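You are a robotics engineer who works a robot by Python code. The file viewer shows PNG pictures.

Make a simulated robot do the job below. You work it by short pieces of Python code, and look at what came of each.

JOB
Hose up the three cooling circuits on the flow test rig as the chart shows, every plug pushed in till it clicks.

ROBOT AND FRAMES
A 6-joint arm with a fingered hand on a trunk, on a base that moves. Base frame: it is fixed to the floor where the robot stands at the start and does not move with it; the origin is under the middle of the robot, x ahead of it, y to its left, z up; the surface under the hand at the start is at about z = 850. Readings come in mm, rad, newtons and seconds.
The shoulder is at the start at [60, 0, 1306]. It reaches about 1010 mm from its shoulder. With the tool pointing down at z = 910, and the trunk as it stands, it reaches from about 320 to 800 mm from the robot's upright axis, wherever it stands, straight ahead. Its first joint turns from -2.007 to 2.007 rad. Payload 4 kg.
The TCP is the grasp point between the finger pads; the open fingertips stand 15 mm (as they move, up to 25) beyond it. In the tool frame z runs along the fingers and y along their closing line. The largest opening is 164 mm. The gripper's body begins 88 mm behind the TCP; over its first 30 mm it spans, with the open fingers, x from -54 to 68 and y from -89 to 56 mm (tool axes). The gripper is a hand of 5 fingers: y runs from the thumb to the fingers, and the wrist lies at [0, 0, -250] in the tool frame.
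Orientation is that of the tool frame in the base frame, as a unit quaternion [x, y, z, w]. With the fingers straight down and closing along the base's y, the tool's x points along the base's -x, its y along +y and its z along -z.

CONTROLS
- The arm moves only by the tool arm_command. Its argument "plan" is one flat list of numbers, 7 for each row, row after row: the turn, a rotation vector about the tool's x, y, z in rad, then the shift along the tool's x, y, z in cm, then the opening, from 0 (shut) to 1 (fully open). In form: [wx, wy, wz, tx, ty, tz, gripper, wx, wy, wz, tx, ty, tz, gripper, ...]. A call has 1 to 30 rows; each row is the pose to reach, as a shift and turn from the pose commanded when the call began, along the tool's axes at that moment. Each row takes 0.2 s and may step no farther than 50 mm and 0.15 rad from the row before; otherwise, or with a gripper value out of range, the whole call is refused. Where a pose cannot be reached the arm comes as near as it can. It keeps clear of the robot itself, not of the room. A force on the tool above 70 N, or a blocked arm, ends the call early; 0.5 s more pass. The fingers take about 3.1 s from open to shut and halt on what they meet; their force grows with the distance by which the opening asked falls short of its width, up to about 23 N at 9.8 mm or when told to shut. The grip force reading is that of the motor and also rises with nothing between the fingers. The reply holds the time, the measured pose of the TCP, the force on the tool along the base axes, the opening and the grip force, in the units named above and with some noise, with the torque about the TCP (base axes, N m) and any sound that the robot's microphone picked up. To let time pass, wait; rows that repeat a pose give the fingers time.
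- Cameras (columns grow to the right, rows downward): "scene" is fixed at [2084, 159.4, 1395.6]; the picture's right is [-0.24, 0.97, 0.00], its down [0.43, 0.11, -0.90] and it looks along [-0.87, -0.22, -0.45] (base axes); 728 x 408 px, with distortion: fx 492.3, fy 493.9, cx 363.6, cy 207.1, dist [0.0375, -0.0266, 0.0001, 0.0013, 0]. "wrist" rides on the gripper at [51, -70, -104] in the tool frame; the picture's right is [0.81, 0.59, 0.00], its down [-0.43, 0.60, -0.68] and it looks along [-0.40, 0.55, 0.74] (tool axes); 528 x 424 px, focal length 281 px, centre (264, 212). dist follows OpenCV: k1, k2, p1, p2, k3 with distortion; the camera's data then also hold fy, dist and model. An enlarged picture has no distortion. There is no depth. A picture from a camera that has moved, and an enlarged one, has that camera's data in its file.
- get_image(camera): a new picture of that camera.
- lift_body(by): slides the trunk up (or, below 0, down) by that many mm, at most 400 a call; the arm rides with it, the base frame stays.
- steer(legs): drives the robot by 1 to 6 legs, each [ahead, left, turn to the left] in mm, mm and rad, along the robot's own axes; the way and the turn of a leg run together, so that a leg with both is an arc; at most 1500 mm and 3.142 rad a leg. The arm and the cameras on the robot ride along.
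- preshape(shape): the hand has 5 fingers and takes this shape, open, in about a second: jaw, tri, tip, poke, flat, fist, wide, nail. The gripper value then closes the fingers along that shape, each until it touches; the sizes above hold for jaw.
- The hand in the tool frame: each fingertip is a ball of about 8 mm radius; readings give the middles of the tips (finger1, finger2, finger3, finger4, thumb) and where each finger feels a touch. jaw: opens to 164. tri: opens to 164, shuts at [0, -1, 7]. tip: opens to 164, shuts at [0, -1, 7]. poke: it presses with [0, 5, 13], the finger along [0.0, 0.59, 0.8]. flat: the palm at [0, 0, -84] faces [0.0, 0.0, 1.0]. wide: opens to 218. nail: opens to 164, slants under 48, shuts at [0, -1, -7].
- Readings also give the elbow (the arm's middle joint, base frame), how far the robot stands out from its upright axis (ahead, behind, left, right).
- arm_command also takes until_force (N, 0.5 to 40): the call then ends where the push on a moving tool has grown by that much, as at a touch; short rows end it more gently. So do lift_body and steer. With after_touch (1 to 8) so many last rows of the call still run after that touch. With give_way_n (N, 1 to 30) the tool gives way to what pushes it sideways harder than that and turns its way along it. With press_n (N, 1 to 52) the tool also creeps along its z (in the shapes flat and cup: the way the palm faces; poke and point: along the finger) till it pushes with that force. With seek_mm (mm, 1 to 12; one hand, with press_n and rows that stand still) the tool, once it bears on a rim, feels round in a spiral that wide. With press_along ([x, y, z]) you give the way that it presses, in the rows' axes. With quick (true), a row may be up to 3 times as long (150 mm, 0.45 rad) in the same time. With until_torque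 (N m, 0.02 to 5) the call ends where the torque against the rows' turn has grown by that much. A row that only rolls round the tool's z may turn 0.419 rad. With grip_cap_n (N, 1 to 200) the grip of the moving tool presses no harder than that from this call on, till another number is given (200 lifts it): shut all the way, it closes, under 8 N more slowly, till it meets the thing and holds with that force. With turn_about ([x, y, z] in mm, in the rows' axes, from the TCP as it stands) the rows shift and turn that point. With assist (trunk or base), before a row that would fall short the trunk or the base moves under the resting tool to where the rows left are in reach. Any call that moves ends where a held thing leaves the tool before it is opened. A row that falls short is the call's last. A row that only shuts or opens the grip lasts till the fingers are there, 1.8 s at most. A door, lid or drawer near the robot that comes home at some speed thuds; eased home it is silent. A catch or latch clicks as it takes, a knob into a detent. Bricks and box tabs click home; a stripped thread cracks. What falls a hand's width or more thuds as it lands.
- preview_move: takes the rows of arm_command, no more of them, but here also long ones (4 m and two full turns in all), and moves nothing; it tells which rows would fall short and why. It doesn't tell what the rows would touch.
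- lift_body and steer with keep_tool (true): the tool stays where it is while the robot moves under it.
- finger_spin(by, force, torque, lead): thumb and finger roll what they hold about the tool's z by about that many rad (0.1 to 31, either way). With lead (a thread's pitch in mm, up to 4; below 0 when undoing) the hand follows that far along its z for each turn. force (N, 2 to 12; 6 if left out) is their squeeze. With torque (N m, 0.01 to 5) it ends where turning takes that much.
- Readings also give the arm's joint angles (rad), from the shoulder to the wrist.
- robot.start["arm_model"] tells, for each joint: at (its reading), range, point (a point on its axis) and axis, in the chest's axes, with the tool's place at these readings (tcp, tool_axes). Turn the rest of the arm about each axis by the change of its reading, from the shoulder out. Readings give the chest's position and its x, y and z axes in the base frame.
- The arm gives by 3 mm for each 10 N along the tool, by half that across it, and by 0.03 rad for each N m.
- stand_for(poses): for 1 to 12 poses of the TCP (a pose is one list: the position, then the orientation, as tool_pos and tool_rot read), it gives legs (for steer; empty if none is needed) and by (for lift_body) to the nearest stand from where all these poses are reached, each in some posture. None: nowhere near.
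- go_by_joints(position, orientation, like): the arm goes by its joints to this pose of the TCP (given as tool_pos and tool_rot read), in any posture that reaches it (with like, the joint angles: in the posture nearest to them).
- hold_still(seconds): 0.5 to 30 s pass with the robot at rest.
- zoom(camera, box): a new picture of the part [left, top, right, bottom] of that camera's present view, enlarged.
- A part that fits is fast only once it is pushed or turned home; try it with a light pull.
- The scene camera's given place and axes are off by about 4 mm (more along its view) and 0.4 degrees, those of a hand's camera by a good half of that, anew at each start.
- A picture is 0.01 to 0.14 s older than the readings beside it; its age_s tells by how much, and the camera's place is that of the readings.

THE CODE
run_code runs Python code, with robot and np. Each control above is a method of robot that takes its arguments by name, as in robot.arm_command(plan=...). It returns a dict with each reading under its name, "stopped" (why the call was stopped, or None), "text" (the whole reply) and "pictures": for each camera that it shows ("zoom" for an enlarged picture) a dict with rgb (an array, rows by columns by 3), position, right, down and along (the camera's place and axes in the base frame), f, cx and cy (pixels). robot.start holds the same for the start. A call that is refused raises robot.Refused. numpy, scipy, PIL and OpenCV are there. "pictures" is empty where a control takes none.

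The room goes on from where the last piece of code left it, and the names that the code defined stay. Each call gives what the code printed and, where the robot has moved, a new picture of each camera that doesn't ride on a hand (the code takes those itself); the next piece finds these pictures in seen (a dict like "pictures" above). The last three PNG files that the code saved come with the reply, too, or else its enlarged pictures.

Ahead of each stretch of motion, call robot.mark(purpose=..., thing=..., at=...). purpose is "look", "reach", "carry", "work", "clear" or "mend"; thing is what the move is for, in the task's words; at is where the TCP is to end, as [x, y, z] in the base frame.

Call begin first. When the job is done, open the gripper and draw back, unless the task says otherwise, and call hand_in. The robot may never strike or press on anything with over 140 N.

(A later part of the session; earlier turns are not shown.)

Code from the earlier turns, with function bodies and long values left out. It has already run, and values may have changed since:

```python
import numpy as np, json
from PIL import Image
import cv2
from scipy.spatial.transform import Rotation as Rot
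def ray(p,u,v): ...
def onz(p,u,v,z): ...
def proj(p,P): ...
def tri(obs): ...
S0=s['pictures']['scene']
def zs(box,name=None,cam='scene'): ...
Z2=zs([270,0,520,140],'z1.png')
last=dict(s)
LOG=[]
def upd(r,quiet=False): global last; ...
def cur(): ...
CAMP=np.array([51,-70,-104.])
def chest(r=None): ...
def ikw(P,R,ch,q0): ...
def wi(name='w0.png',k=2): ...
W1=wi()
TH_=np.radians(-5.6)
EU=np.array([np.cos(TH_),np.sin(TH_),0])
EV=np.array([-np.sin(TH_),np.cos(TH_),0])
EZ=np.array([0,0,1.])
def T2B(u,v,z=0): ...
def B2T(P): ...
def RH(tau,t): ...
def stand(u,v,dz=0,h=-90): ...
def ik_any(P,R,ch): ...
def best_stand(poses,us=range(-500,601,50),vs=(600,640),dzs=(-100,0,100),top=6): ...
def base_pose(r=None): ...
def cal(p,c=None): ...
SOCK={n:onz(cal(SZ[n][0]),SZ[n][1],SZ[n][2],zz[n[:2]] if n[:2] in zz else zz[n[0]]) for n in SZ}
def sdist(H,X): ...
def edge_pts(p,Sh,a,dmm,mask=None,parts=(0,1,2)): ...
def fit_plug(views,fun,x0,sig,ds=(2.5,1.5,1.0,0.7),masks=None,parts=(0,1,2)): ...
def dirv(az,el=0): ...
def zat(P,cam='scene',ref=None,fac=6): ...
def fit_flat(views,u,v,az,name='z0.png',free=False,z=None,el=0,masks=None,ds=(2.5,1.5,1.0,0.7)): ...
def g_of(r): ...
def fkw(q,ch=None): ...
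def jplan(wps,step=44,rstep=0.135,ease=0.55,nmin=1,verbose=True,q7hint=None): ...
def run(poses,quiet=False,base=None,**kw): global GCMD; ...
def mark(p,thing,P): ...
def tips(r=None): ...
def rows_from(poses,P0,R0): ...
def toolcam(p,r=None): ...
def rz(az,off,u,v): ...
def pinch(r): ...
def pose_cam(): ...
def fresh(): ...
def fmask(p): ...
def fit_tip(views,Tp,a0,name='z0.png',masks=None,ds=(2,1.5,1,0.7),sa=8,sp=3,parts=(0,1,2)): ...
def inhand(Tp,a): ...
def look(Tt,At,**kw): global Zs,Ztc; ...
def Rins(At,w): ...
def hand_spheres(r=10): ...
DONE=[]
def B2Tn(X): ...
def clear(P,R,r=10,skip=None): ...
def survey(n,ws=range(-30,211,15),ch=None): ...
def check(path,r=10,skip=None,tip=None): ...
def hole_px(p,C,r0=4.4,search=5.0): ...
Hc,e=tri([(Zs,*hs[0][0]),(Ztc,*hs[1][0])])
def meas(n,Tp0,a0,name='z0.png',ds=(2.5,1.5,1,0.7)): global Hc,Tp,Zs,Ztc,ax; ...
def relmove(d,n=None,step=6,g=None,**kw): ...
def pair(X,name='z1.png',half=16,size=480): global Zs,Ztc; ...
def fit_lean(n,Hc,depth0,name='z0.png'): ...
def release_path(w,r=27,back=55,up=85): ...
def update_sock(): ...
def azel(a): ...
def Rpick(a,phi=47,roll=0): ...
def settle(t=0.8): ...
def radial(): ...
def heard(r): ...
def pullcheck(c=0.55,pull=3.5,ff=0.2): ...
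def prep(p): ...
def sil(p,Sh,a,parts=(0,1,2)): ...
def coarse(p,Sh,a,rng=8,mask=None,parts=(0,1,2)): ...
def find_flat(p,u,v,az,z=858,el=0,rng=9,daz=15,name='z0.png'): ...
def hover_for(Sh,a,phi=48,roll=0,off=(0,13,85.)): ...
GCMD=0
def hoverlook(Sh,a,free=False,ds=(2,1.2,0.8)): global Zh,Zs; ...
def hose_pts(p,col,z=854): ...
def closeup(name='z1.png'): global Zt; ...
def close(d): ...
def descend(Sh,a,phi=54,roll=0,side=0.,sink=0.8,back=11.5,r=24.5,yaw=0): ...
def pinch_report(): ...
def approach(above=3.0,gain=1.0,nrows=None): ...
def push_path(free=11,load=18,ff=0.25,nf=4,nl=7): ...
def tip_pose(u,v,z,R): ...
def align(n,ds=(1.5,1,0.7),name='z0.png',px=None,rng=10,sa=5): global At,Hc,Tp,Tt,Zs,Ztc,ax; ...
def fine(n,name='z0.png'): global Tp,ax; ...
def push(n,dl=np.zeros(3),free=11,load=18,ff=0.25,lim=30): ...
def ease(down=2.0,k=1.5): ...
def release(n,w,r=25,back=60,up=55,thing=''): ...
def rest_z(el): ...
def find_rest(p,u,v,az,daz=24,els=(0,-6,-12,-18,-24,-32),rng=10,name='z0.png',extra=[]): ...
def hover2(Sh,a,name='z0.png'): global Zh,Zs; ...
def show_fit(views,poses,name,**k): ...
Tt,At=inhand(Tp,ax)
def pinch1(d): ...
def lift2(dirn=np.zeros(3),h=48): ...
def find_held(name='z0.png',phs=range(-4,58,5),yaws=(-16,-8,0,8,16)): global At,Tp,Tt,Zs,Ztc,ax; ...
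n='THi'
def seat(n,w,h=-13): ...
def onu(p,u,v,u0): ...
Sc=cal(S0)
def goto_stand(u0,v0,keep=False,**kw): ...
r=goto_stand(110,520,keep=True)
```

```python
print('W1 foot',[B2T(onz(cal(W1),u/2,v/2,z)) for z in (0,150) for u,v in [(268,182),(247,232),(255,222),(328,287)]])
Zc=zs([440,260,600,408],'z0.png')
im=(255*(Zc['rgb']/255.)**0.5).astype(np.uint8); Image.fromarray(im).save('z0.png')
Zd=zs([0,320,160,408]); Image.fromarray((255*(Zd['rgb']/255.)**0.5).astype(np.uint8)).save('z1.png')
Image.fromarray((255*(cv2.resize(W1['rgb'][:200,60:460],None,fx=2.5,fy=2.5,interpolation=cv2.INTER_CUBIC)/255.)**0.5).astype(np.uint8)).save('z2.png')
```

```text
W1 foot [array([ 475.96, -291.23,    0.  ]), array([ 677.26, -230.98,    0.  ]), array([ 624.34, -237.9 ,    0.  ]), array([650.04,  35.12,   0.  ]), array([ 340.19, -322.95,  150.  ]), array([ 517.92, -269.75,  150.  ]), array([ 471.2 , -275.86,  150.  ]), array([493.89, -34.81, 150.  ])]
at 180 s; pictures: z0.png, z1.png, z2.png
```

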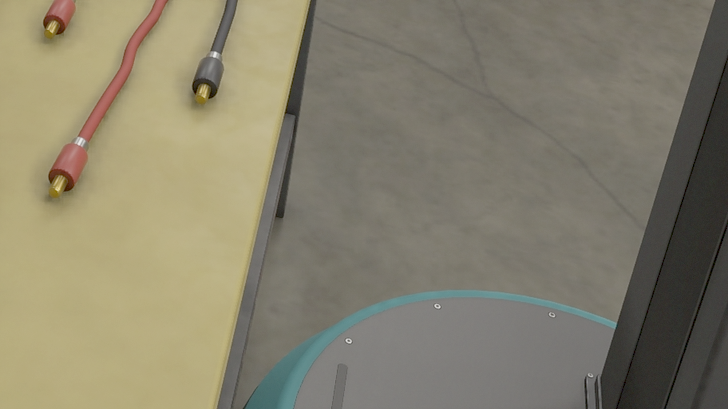

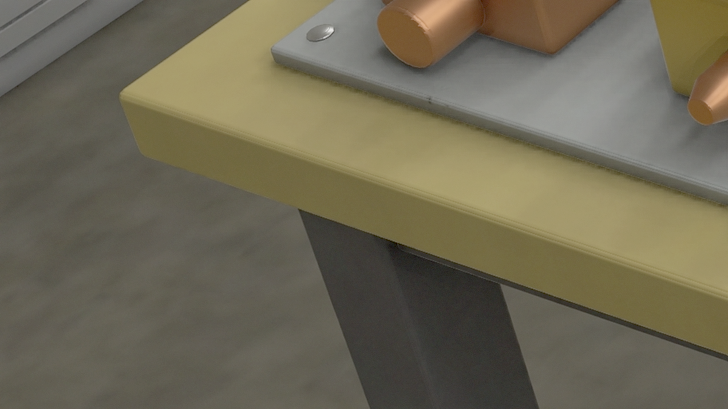

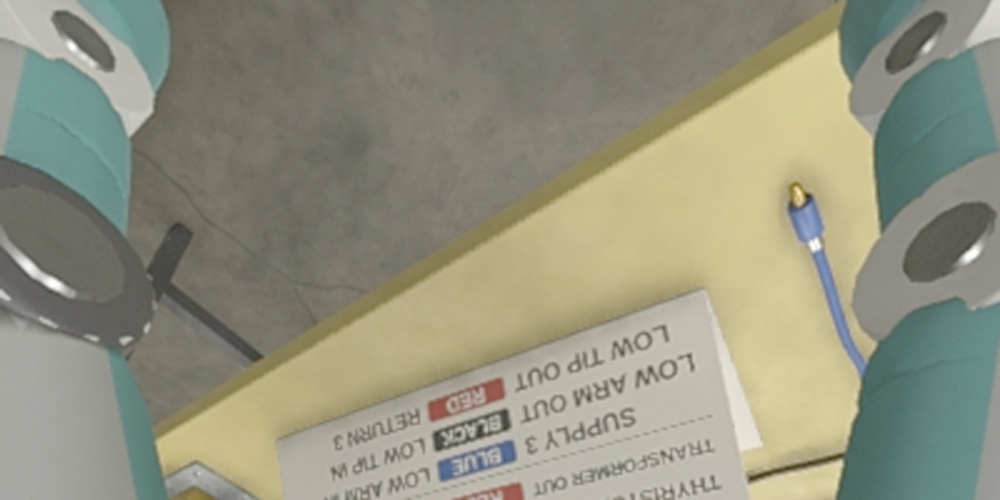

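```python
print(Tt,At)
def seat2(n,w,h,lean):
    R=Rins(At,w); R=Rot.from_rotvec(np.radians(lean)*np.cross(EZ,EV))*R; return SOCK[n]+h*EZ-R.apply(Tt),R
for lean in (0,4,8):
    print('lean',lean,'axis',seat2(n,90,0,lean)[1].apply(At).round(2))
    for w in (70,90,120,150):
        print(' w',w,[(dz,[round(float(ik_any(*seat2(n,w,h,lean),stand(190,622,dz))[1]),2) for h in (-30,20,80)]) for dz in (-100,-50,0,50,100)])
```

```text
[ 2.17  3.75 63.08] [-0.02 -0.14  0.99]
lean 0 axis [-0. -0. -1.]
 w 70 [(-100, [0.29, 0.23, 0.12]), (-50, [0.34, 0.29, 0.21]), (0, [0.34, 0.34, 0.28]), (50, [-9.0, 0.34, 0.33]), (100, [-9.0, -9.0, 0.35])]
 w 90 [(-100, [0.32, 0.25, 0.15]), (-50, [0.36, 0.32, 0.24]), (0, [0.38, 0.36, 0.31]), (50, [-9.0, 0.38, 0.36]), (100, [-9.0, -9.0, 0.38])]
 w 120 [(-100, [0.25, 0.19, 0.07]), (-50, [0.28, 0.25, 0.17]), (0, [-9.0, 0.28, 0.24]), (50, [-9.0, -9.0, 0.28]), (100, [-9.0, -9.0, 0.27])]
 w 150 [(-100, [-9.0, -9.0, -9.0]), (-50, [-9.0, -9.0, -9.0]), (0, [-9.0, -9.0, -9.0]), (50, [-9.0, -9.0, -9.0]), (100, [-9.0, -9.0, -9.0])]
lean 4 axis [-0.01 -0.07 -1.  ]
 w 70 [(-100, [0.47, 0.41, 0.31]), (-50, [0.53, 0.47, 0.39]), (0, [0.56, 0.53, 0.46]), (50, [0.56, 0.56, 0.52]), (100, [0.21, 0.56, 0.55])]
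 w 90 [(-100, [0.5, 0.43, 0.33]), (-50, [0.55, 0.5, 0.41]), (0, [0.58, 0.55, 0.48]), (50, [0.59, 0.58, 0.54]), (100, [0.34, 0.59, 0.58])]
 w 120 [(-100, [0.44, 0.38, 0.28]), (-50, [0.49, 0.44, 0.36]), (0, [0.52, 0.49, 0.43]), (50, [0.49, 0.52, 0.48]), (100, [-9.0, 0.49, 0.52])]
 w 150 [(-100, [0.28, 0.22, 0.11]), (-50, [0.32, 0.28, 0.21]), (0, [0.31, 0.32, 0.27]), (50, [-9.0, 0.31, 0.32]), (100, [-9.0, -9.0, 0.32])]
lean 8 axis [-0.01 -0.14 -0.99]
 w 70 [(-100, [0.63, 0.56, 0.46]), (-50, [0.68, 0.63, 0.54]), (0, [0.72, 0.68, 0.61]), (50, [0.75, 0.72, 0.67]), (100, [0.61, 0.75, 0.72])]
 w 90 [(-100, [0.65, 0.58, 0.48]), (-50, [0.7, 0.65, 0.56]), (0, [0.74, 0.7, 0.63]), (50, [0.77, 0.74, 0.69]), (100, [0.64, 0.77, 0.74])]
 w 120 [(-100, [0.6, 0.53, 0.43]), (-50, [0.65, 0.6, 0.52]), (0, [0.69, 0.65, 0.58]), (50, [0.71, 0.69, 0.64]), (100, [0.56, 0.71, 0.68])]
 w 150 [(-100, [0.46, 0.4, 0.3]), (-50, [0.51, 0.46, 0.39]), (0, [0.55, 0.51, 0.45]), (50, [0.52, 0.55, 0.51]), (100, [-9.0, 0.52, 0.54])]
at 180 s; pictures: none, as the robot has not moved
```

```python
mark('carry','second blue hose, second plug to THYRISTORS IN',cur()[0])
r=goto_stand(180,626,keep=True)
Ri=Rins(At,110); 
W=[tip_pose(-135,45,1100,RH(148,12)),tip_pose(-5,-125,1140,Rins(At,140)*Rot.from_rotvec([0,0,0])),tip_pose(115,-210,1100,Rins(At,118)),tip_pose(*B2T(SOCK[n])[:2],SOCK[n][2]+22+135,Ri)]
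path=jplan(W,step=38,rstep=0.11); check(path); print(np.array([B2T(P+R.apply(Tt)) for P,R,g in path])[::2])
print(robot.preview_move(plan=rows_from(path,*cur()))['text'])
```

```text
t 186.2 stop None pos [894.2, 55.5, 1043.4] F [-0.2, -0.2, -0.5] T [-0.01, 0.01, 0.02] w 0.3 gf 8.2 q [0.592, 1.021, 0.0, 1.496, -0.667, 0.757, -1.012]
leg [ -9.46 304.62   0.  ] now [ 172.42  621.15 1426.3 ] -91.0 []
rows 20 joint margins [1.37 1.11 0.54 2.21 0.32 1.73] q end [-0.02  1.35  0.    0.58  0.05  1.09 -0.2 ]
min clearance (107, 'chart') at row 10 of 20
[[-265.1   152.1   991.69]
 [-244.63  110.23 1039.07]
 [-200.22   68.   1085.09]
 [-126.03   42.93 1099.47]
 [ -68.17  -13.94 1109.87]
 [ -28.56  -83.45 1130.08]
 [  13.11 -148.42 1139.09]
 [  69.93 -189.44 1120.33]
 [ 131.74 -215.89 1091.61]
 [ 186.02 -226.58 1059.36]]
every row is in reach
fingertips at the last pose, as now bent (base frame): [[1302.0, -345.0, 1108.0], [1306.0, -354.0, 1106.0], [1287.0, -354.0, 1107.0], [1288.0, -344.0, 1106.0], [1295.0, -337.0, 1107.0]]
at 187 s; pictures: scene
```

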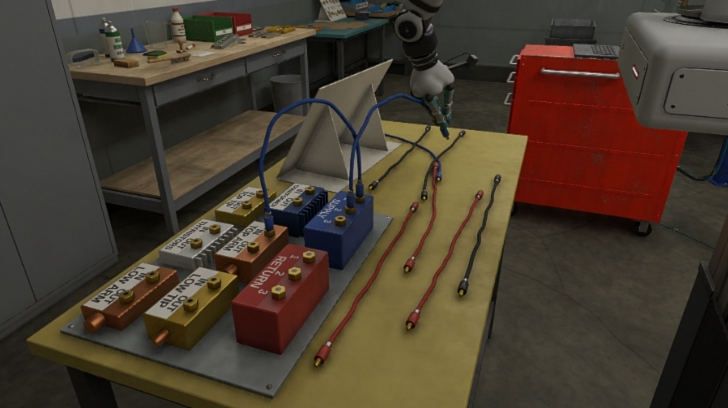

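```python
mark('carry','second blue hose, second plug to THYRISTORS IN',W[-1][0])
path=jplan(W[:2],step=38,rstep=0.11)
r=run(path); print(r['fingertips']); settle()
Zo=zs([200,20,460,240],'z1.png'); W5=cal(wi())
```

```text
rows 13 joint margins [1.37 1.11 1.03 2.21 0.35 1.73] q end [ 0.3   0.97  0.    1.06  0.15  1.06 -1.09]
t 189.7 stop None pos [1099.6, -228.3, 1202.9] F [-0.4, -0.3, -0.3] T [0.0, 0.02, 0.04] w 0.3 gf 8.0 q [0.3, 0.963, 0.0, 1.063, 0.143, 1.065, -1.091]
[[5.8, 0.7, 9.9], [9.7, 8.7, 13.0], [-9.3, 8.2, 12.0], [-7.9, -2.5, 10.9], [-0.8, -9.6, 10.2]]
at 191 s; pictures: scene, z1.png, w0.png
```

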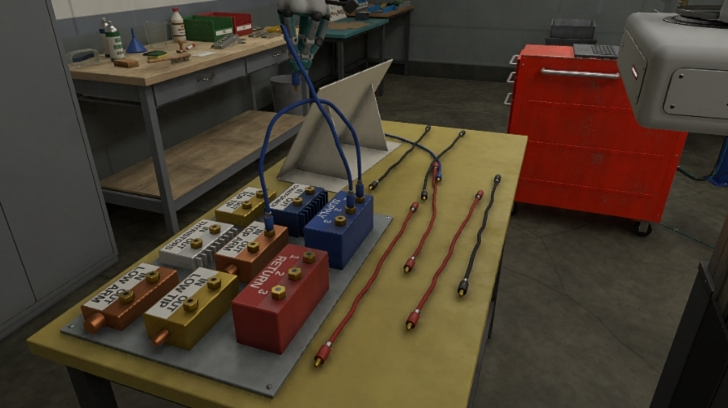

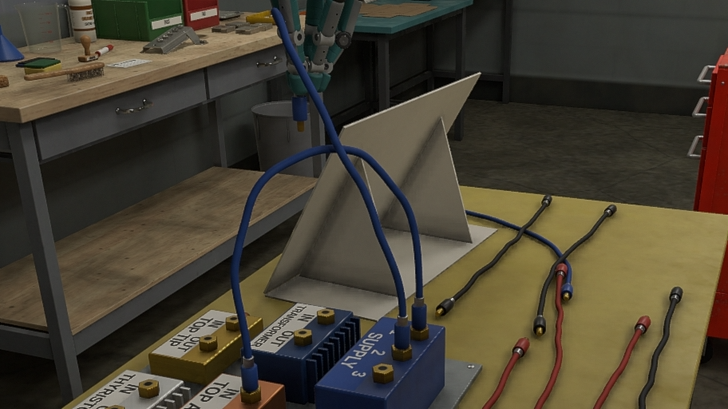

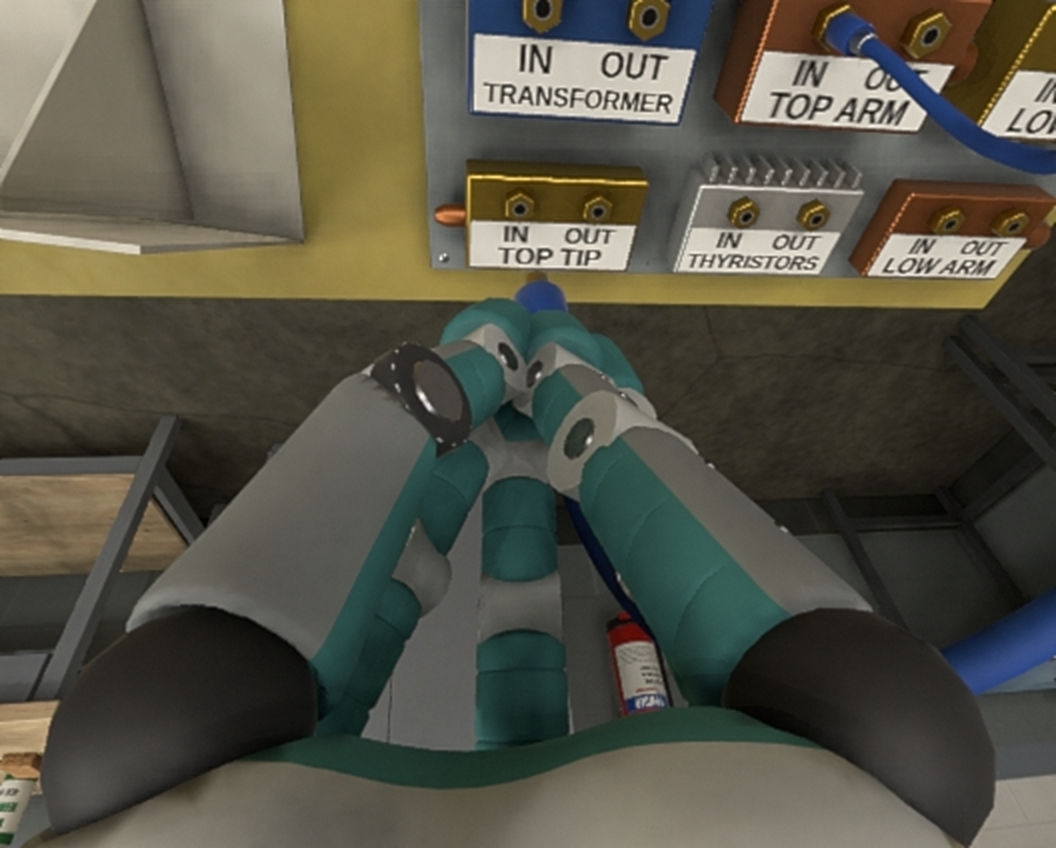

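```python
Ri=Rins(At,116); dzl=150
W=[tip_pose(110,-205,1110,Rins(At,122)),tip_pose(*B2T(SOCK[n])[:2],SOCK[n][2]+26+dzl,Ri)]
path=jplan(W,step=38,rstep=0.11); check(path)
r=run(path); print(r['fingertips'])
mark('carry','second blue hose, second plug to THYRISTORS IN',cur()[0]-dzl*EZ)
r=upd(robot.lift_body(by=-dzl)); settle(); print(r['fingertips'])
d=align(n); W5=cal(wi()); Zo=zs([130,40,400,270],'z1.png')
```

```text
rows 9 joint margins [1.67 1.3  0.51 2.72 0.28 1.95] q end [-0.02  1.34  0.    0.55  0.07  1.13 -0.32]
min clearance (124, 'chart') at row 1 of 9
t 195.3 stop None pos [1299.5, -345.4, 1136.3] F [-0.5, 1.6, -0.2] T [-0.02, 0.01, 0.08] w 0.3 gf 8.5 q [-0.021, 1.302, 0.0, 0.606, 0.073, 1.098, -0.316]
[[5.8, 0.7, 9.9], [9.7, 8.7, 13.0], [-9.3, 8.2, 12.0], [-8.5, -2.0, 11.1], [-0.8, -9.6, 10.2]]
t 197.7 stop None pos [1298.2, -345.3, 986.1] F [0.5, 0.4, -1.1] T [0.01, -0.04, 0.02] w 0.3 gf 8.7 q [-0.021, 1.316, 0.0, 0.579, 0.072, 1.115, -0.314]
[[5.8, 0.7, 9.9], [9.7, 8.7, 13.0], [-9.3, 8.2, 12.0], [-8.5, -2.0, 11.1], [-0.8, -9.6, 10.2]]
coarse 3.28 (0, 4) 0.14
tip [ 197.21 -231.11  921.07] axis(uvz) [-0.01 -0.04 -1.  ] res 0.1 [108, 36] | tool: shoulder [ 2.7   8.7  27.24] axis [-0.04 -0.1   0.99] phi 5.7
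spacing 19.0 behind shoulder 14.5 axis outside pinch by 1.7 side 3.1
hole [ 193.06 -227.84  897.11] vs map [-0.71 -0.46 -0.39] e 0.15 r,score [(5.23, 0.36), (5.32, 0.47)] | hole-tip [ -4.15   3.26 -23.96] tilt 2.6
at 201 s; pictures: scene, z0.png, w0.png, z1.png
```

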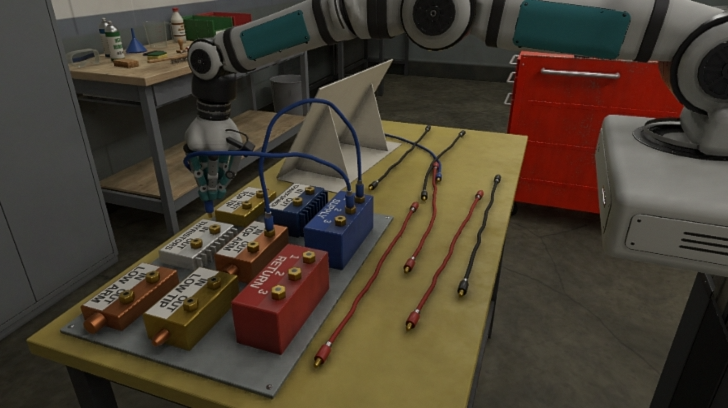

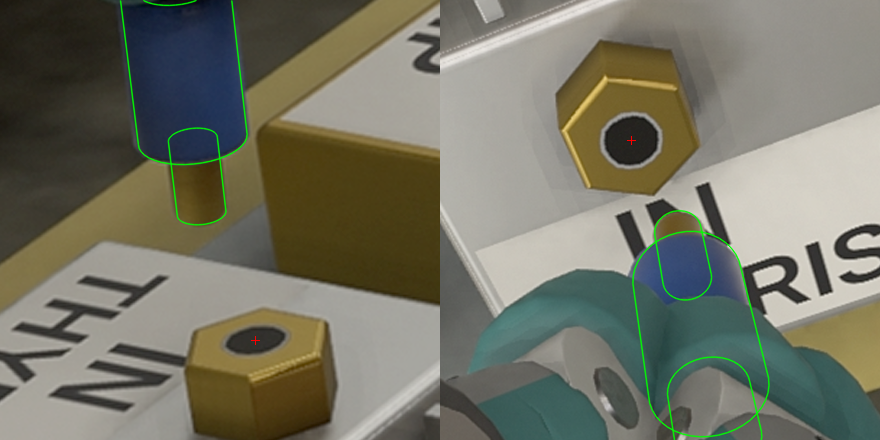

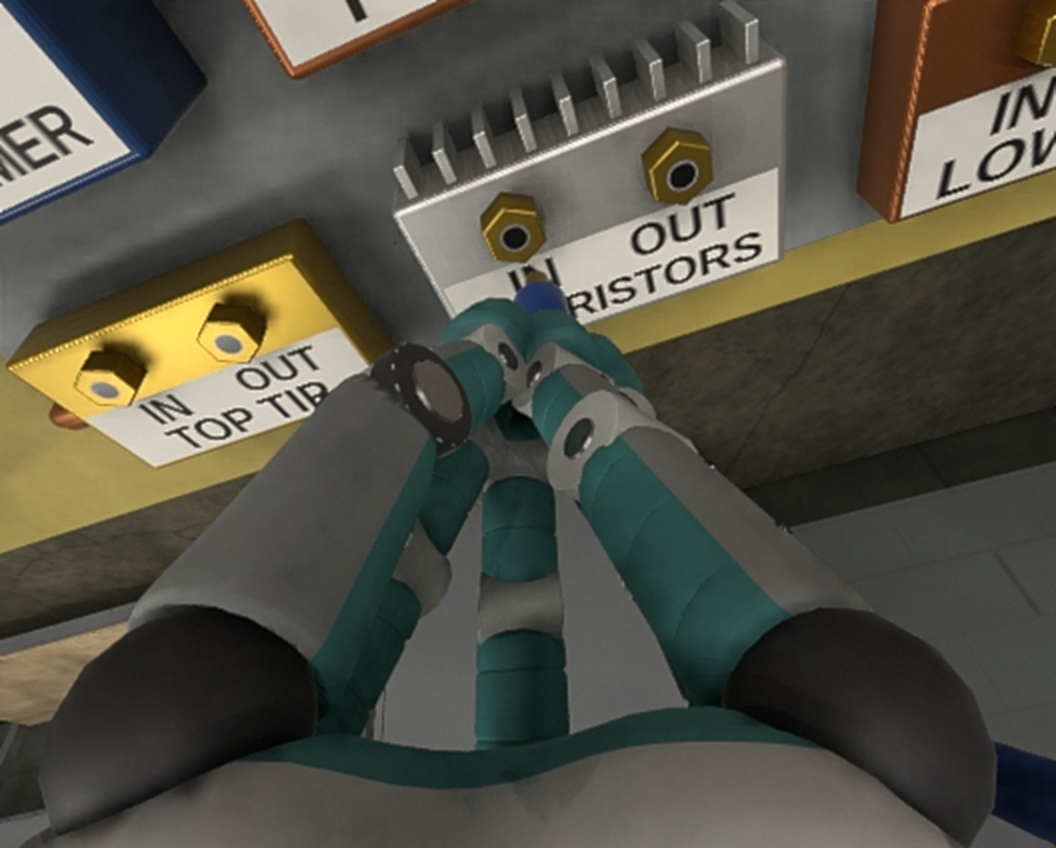

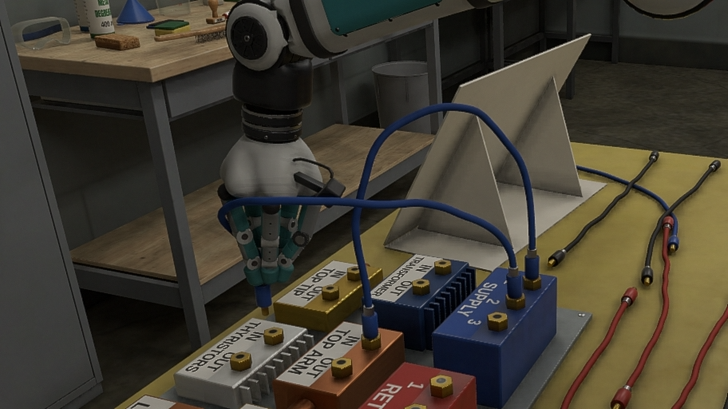

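```python
path=approach(3.0,0.6); mark('carry','second blue hose, second plug to THYRISTORS IN',path[-1][0])
r=run(path); settle(); pair(Hc+5*EZ,half=18); d=fine(n)
q,e=ikw(cur()[0]-38*EZ,cur()[1],chest(),last['joint angles']); print(q,e)
```

```text
t 202.6 stop None pos [1294.2, -344.0, 966.5] F [0.5, 0.3, 0.5] T [0.01, 0.02, 0.0] w 0.3 gf 7.9 q [-0.014, 1.391, 0.0, 0.49, 0.073, 1.154, -0.319]
tip [ 192.39 -228.51  900.84] axis(uvz) [-0.05 -0.07 -1.  ] res 0.22 [95, 19] | tool: shoulder [ 4.63  9.39 27.59] axis [-0.1  -0.07  0.99] phi 3.9
hole-tip [ 0.67  0.67 -3.73]
[-0.01  1.54  0.    0.31  0.07  1.19 -0.32] 6.1922803586201e-06
at 204 s; pictures: scene, z1.png, z0.png
```

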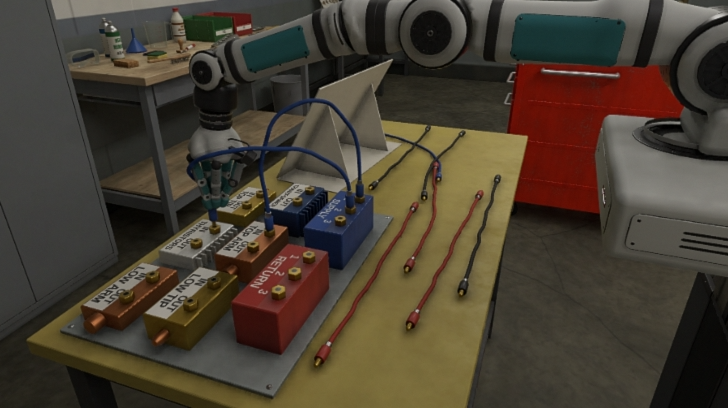

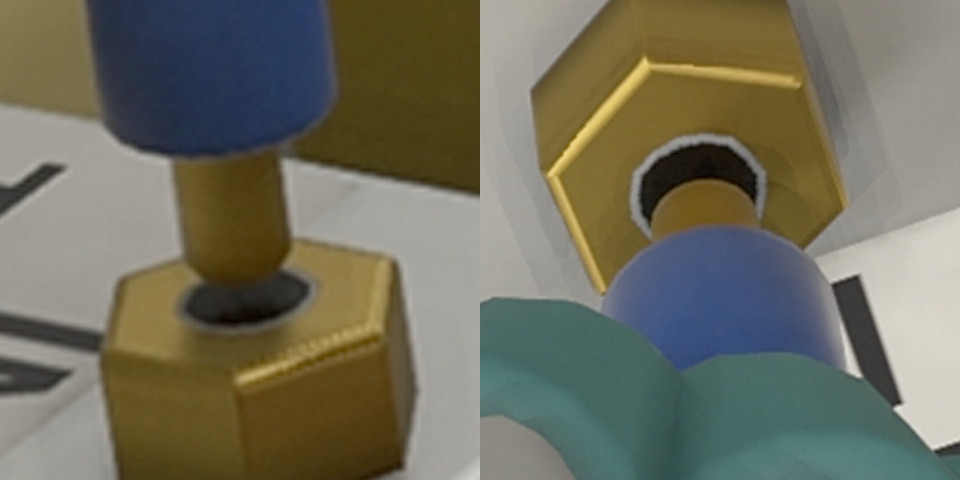

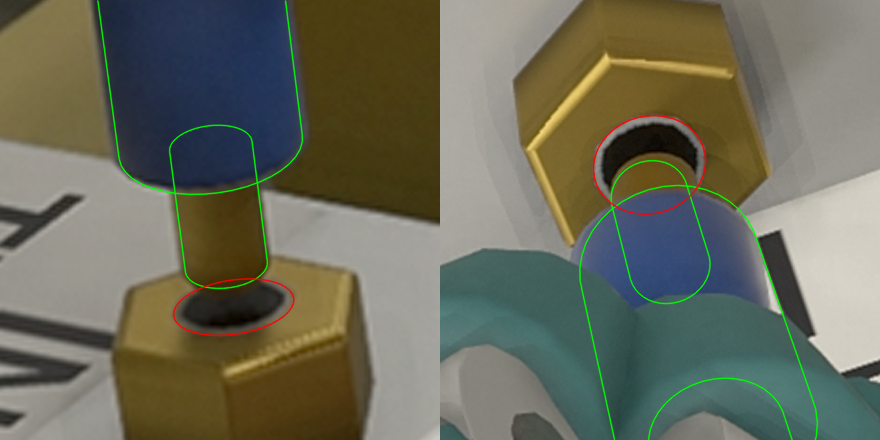

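```python
mark('work','second blue hose plug into THYRISTORS IN',cur()[0]-22*EZ)
r=push(n,0.3*EU+0.4*EV,free=13,load=23,ff=0.12)
```

```text
t 207.7 stop None pos [1294.1, -343.4, 942.7] F [0.3, -0.4, 24.9] T [-0.27, -0.06, 0.01] w 0.3 gf 5.8 q [-0.014, 1.421, 0.0, 0.494, 0.084, 1.101, -0.328]
HEARD ['heard: snap'] moved [ -1.5  -0.7 -22.5] [[5.2, 0.2, 10.1], [9.7, 8.7, 13.0], [-7.8, 8.3, 11.6], [-8.2, -2.9, 11.5], [-0.8, -9.6, 10.2]] None
at 208 s; pictures: scene, z1.png
```

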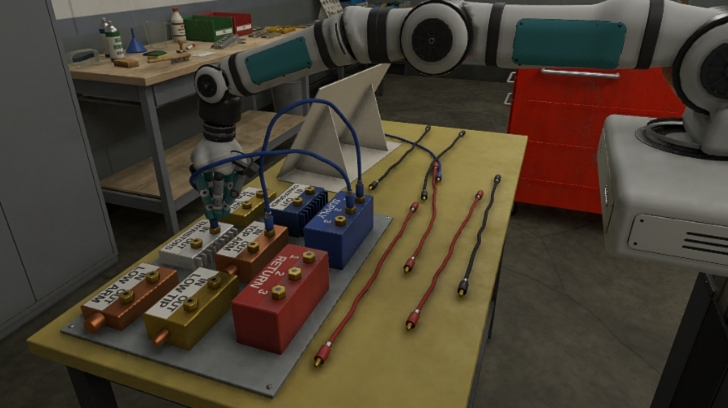

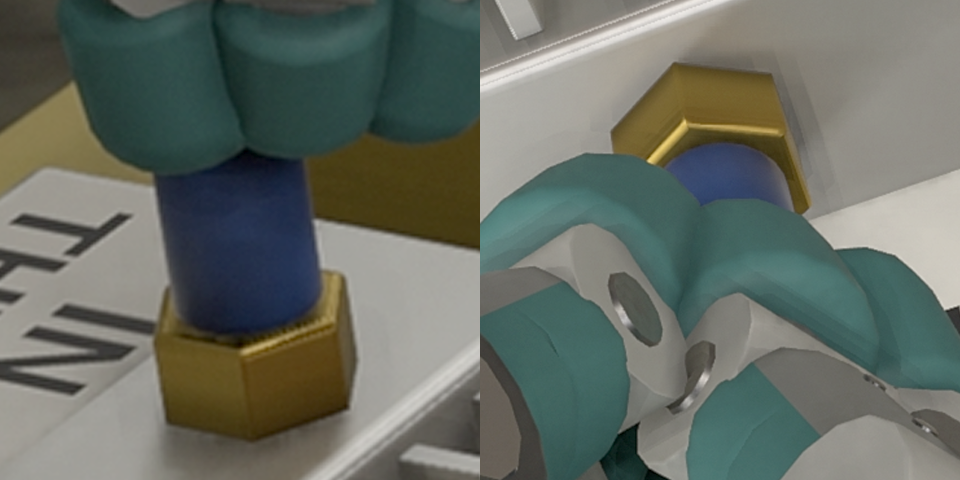

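```python
r=pullcheck(c=0.6,pull=4.5,ff=0.1); pair(Hc+8*EZ,half=28,name='z0.png'); DONE.append(n)
P0,R0=cur(); h=dirv(150)
mark('clear','blue hose plug in THYRISTORS IN',P0+190*EZ+35*h)
r=run([(P0-1.5*EZ,R0,g_of(24)),(P0+6*EZ+3*h,R0,g_of(25)),(P0+22*EZ+15*h,R0,g_of(26)),(P0+40*EZ+32*h,R0,g_of(26))],grip_cap_n=200)
r=upd(robot.lift_body(by=150)); settle(1.5)
Zo=zs([130,20,420,270],'z1.png'); W5=cal(wi())
```

```text
t 211.5 stop None pos [1294.3, -342.5, 949.2] F [1.6, -1.4, 2.0] T [-0.1, 0.02, -0.01] w 0.3 gf 8.4 q [-0.014, 1.412, 0.0, 0.494, 0.079, 1.124, -0.325]
moved [0.2 0.9 6.5] []
t 213.4 stop None pos [1269.0, -321.5, 986.2] F [-0.8, 0.7, -0.2] T [-0.04, 0.02, 0.04] w 34.4 gf 0.1 q [0.024, 1.222, 0.0, 0.756, 0.086, 1.059, -0.37]
t 215.9 stop None pos [1270.4, -321.9, 1136.6] F [0.0, 0.6, -0.6] T [-0.08, -0.01, 0.01] w 36.7 gf 0.1 q [0.024, 1.22, 0.0, 0.757, 0.086, 1.059, -0.37]
at 218 s; pictures: scene, z0.png, z1.png, w0.png
```

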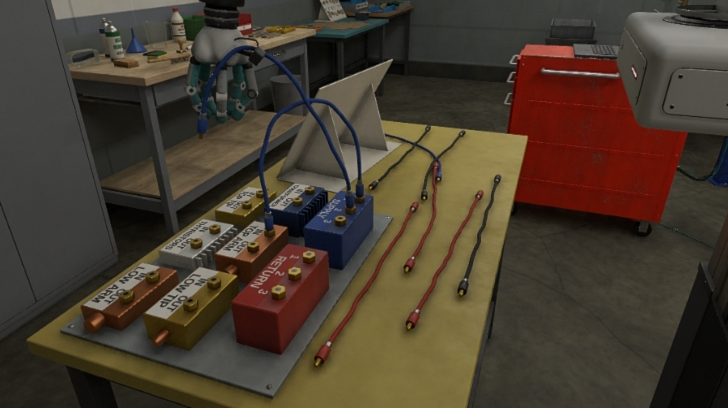

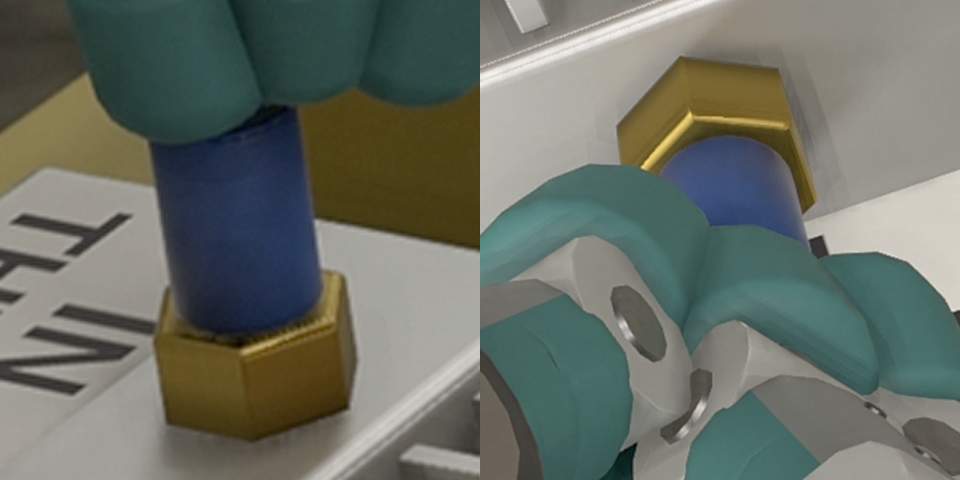

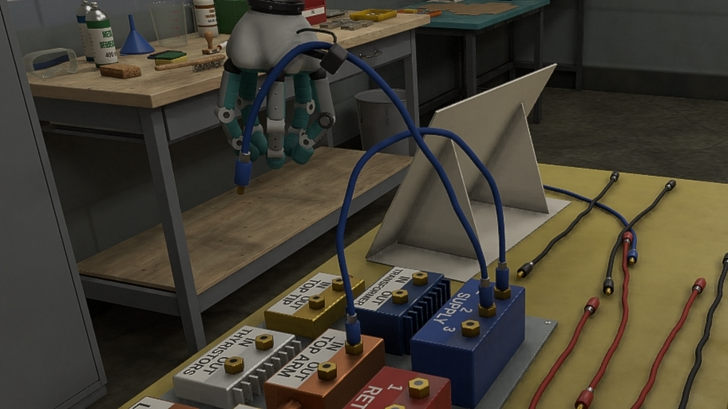

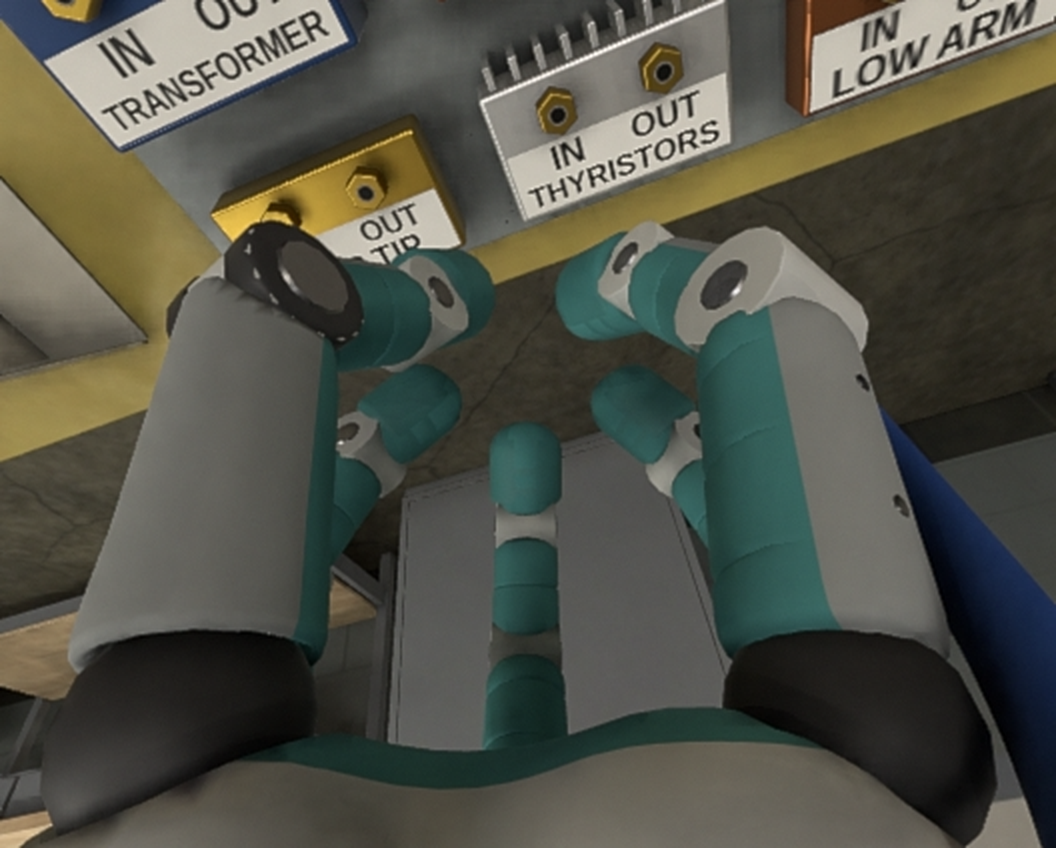

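```python
DONE.remove('THi')
print([[l for l in L['text'].split('\n') if 'heard' in l or 'stopped' in l] for L in LOG[-3:]])
c=proj(cal(S0),cur()[0]); Zs=cal(zs([165,30,315,150],'z1.png')); Zs2=cal(zs([150,90,271,158],'z2.png'))
o,d=ray(cal(S0),202,133)
for t in (780,820,860,900,940): X=o+t*d; print(t,B2T(X),proj(W5,X)*2)
print('TCP',B2T(cur()[0]),'cam',B2T(W5['position']))
Zw=cal(zs([380,150,528,424],'z0.png','wrist'))
```

```text
[[], [], ['heard: pop']]
780 [ 345.28 -100.09 1159.75] [ 4364.09 -2334.23]
820 [ 315.61 -124.08 1147.73] [1858.59 -538.7 ]
860 [ 285.94 -148.06 1135.7 ] [1218.05  -79.67]
900 [ 256.28 -172.05 1123.68] [924.97 130.36]
940 [ 226.61 -196.03 1111.66] [756.96 250.76]
TCP [ 161.75 -196.39 1136.6 ] cam [ 183.89 -101.38 1234.33]
at 218 s; pictures: z1.png, z2.png, z0.png
```

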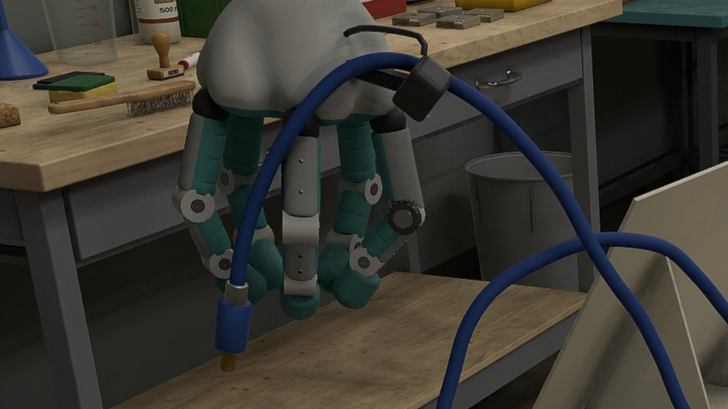

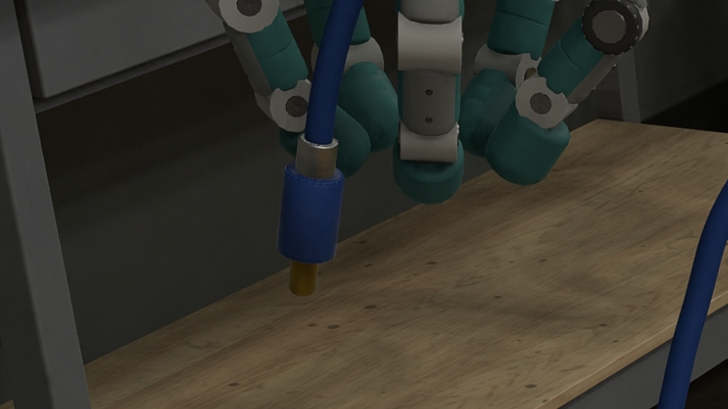

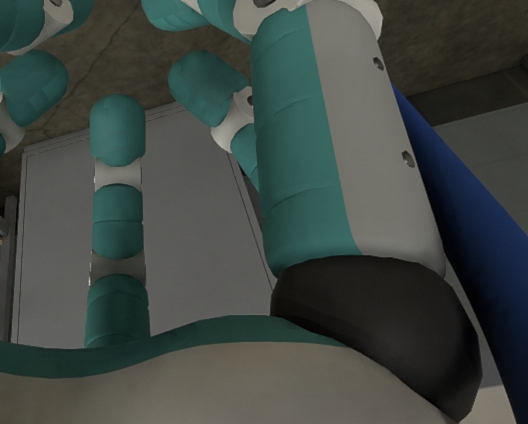

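```python
mark('mend','blue hose hooked on the hand camera',cur()[0]-150*EZ)
r=upd(robot.lift_body(by=-140)); settle(2)
Zs=cal(zs([150,110,350,260],'z1.png')); W5=cal(wi())
```

```text
t 220.8 stop None pos [1269.7, -321.8, 998.8] F [0.0, 0.9, 0.5] T [-0.01, 0.02, 0.01] w 36.7 gf 0.1 q [0.024, 1.22, 0.0, 0.754, 0.084, 1.063, -0.37]
at 223 s; pictures: scene, z1.png, w0.png
```

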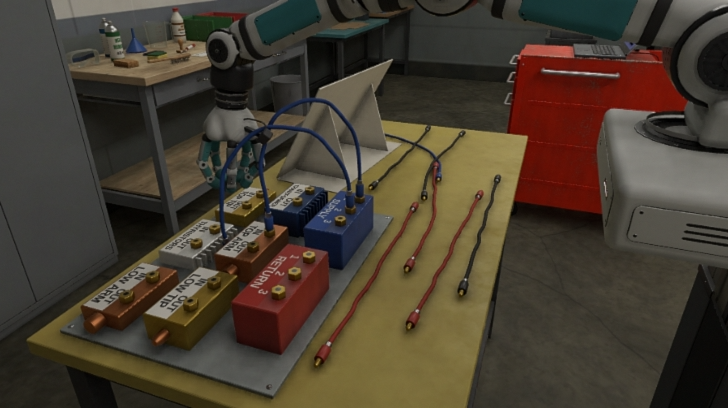

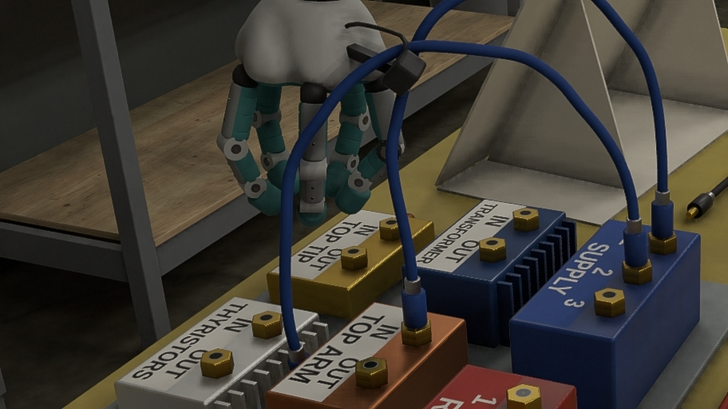

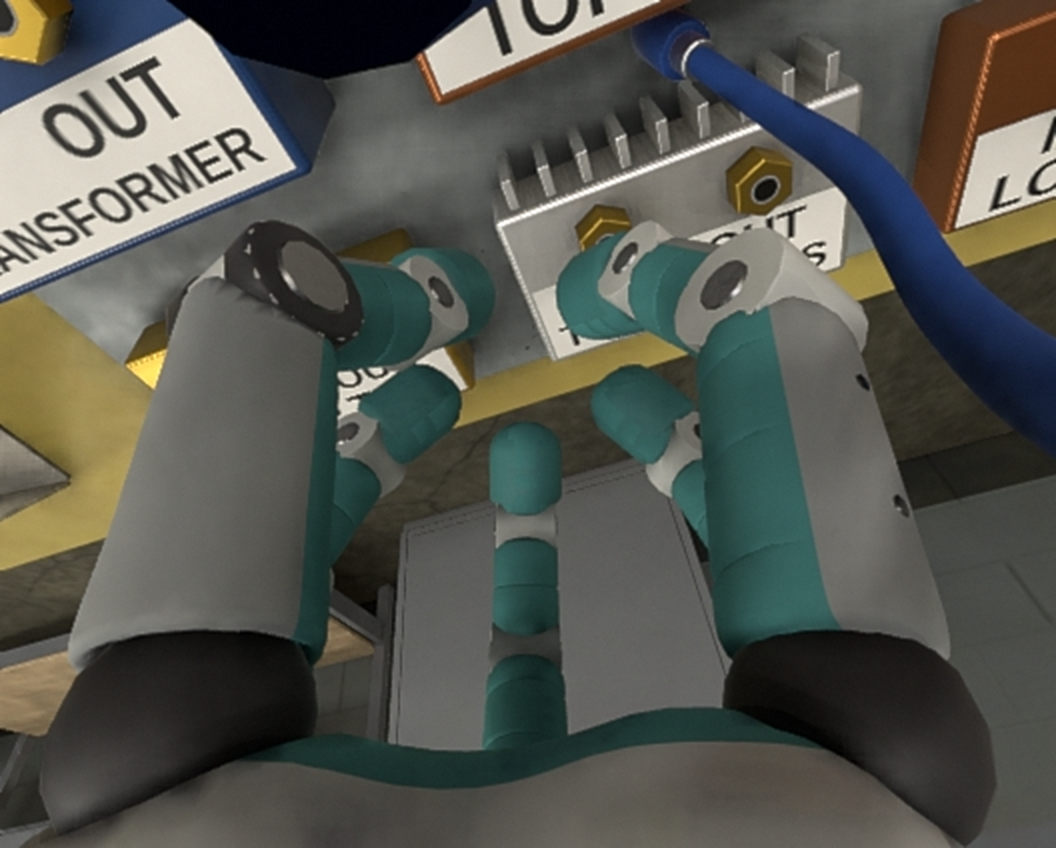

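```python
Zp1=zat(T2B(232,-175,895)); Zp2=zat(T2B(232,-175,895),'wrist',robot.get_image(camera='wrist')['pictures']['wrist'],fac=3)
X,e=tri([(Zs,297,350),(W5,690/2,55/2)]); print('ferrule top',B2T(X),e); Xfer=X
P0,R0=cur(); path=[(P0-EZ*h,R0,GCMD) for h in (8,20,28)]
path+=[(P0-EZ*30-EU*3*i,R0*Rot.from_rotvec([0,0,-0.13*i]),GCMD) for i in range(1,11)]
print([B2T(P+R.apply(CAMP)).round().tolist() for P,R,g in path[2::2]]); check(path)
print(robot.preview_move(plan=rows_from(path,P0,R0))['text'][:200])
```

```text
ferrule top [ 232.48 -172.15  901.23] [0.7651772668386797, 0.7651772668388375]
[[183.0, -104.0, 1067.0], [155.0, -99.0, 1063.0], [127.0, -101.0, 1062.0], [100.0, -107.0, 1061.0], [75.0, -120.0, 1061.0], [53.0, -136.0, 1062.0]]
min clearance (37, 'TR') at row 13 of 13
every row is in reach
fingertips at the last pose, as now bent (base frame): [[1234.0, -295.0, 958.0], [1263.0, -307.0, 960.0], [1260.0, -337.0, 963.0], [1230.0, -343.0, 962.0], [1214.0, -318.0, 960.0
at 223 s; pictures: scene, 396_zoom.png, 398_zoom.png
```

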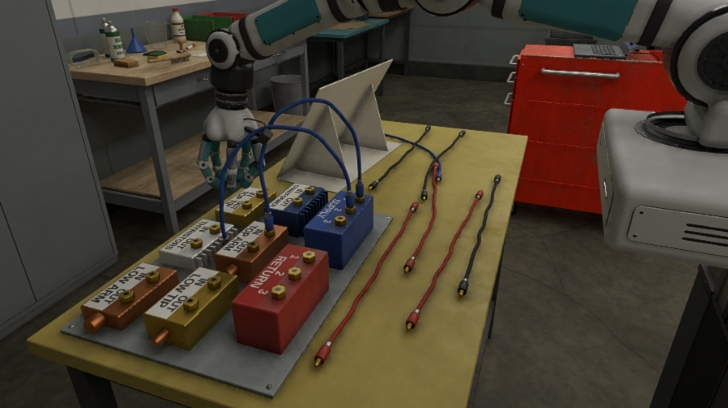

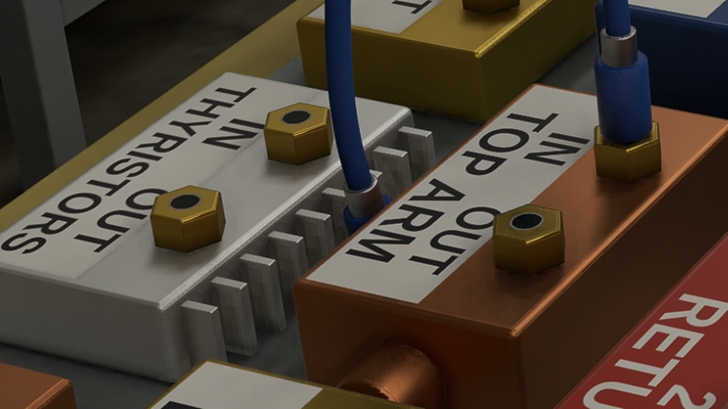

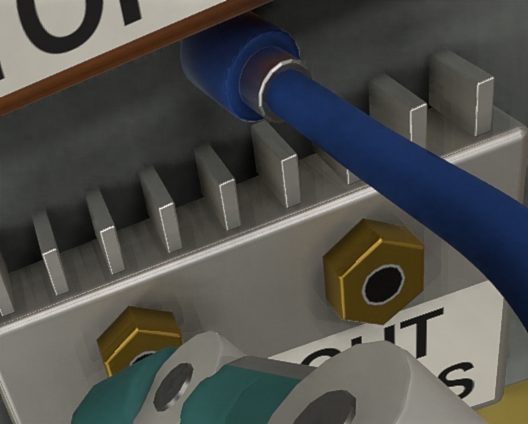

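```python
mark('mend','blue hose hooked on the hand camera',path[-1][0])
r=run(path); print(heard(r)); settle(2)
Zs=cal(zs([150,80,390,260],'z1.png')); W5=cal(wi())
```

```text
t 225.8 stop None pos [1240.2, -319.2, 968.8] F [1.0, 0.5, -0.5] T [-0.01, 0.04, -0.08] w 36.7 gf 0.0 q [0.065, 1.278, 0.0, 0.723, 0.094, 1.037, -1.712]
[]
at 226 s; pictures: scene, z1.png, w0.png
```

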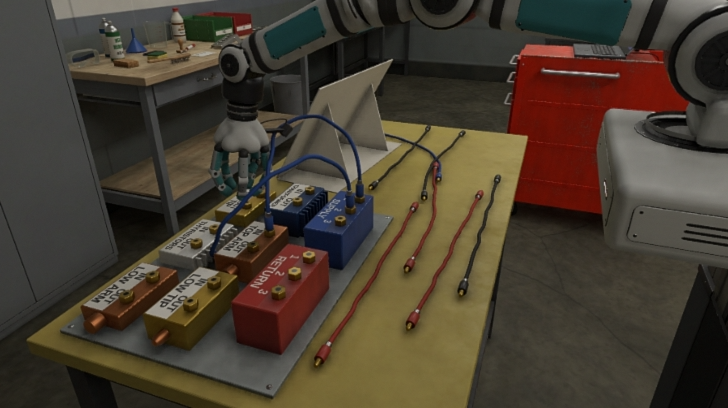

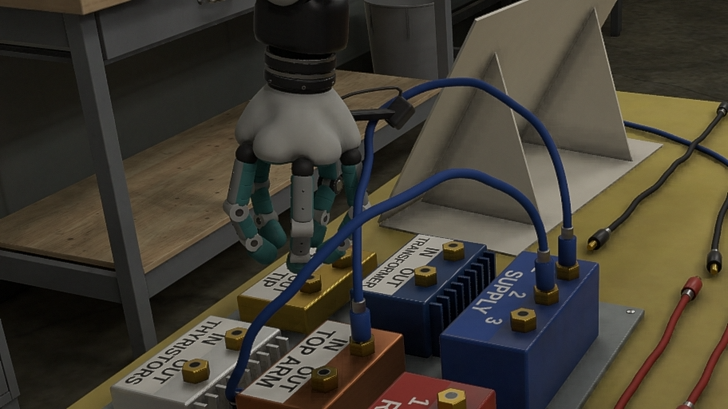

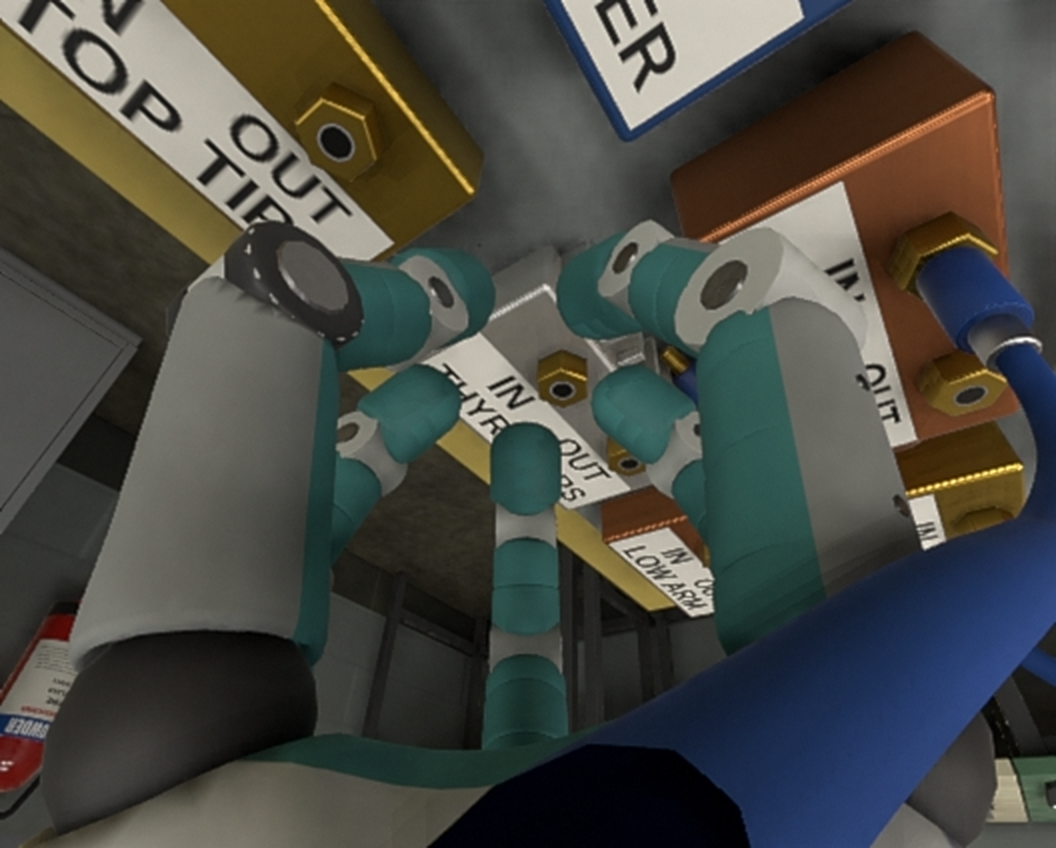

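```python
P0,R0=cur(); N=16; path=[]
for i in range(1,N+1):
    f=i/N; path.append((P0+EU*(45*f)+EZ*(75*max(0,(f-0.35)/0.65)),R0*Rot.from_rotvec([0,0,2.0*f]),GCMD))
print([B2T(P+R.apply(CAMP)).round().tolist() for P,R,g in path[1::2]]); check(path)
mark('mend','first blue hose caught by the hand camera',path[-1][0])
r=run(path); print(heard(r)); settle(2)
Zs=cal(zs([150,60,390,280],'z1.png')); W5=cal(wi())
```

```text
[[74.0, -120.0, 1061.0], [98.0, -108.0, 1061.0], [124.0, -101.0, 1064.0], [151.0, -99.0, 1080.0], [178.0, -103.0, 1096.0], [203.0, -111.0, 1113.0], [225.0, -125.0, 1130.0], [244.0, -142.0, 1147.0]]
min clearance (39, 'TR') at row 1 of 16
t 229.5 stop None pos [1285.1, -322.5, 1043.3] F [0.2, -0.7, 0.3] T [-0.03, 0.02, 0.01] w 36.7 gf 0.0 q [0.003, 1.152, 0.0, 0.766, 0.082, 1.117, 0.361]
[]
at 229 s; pictures: scene, z1.png, w0.png
```

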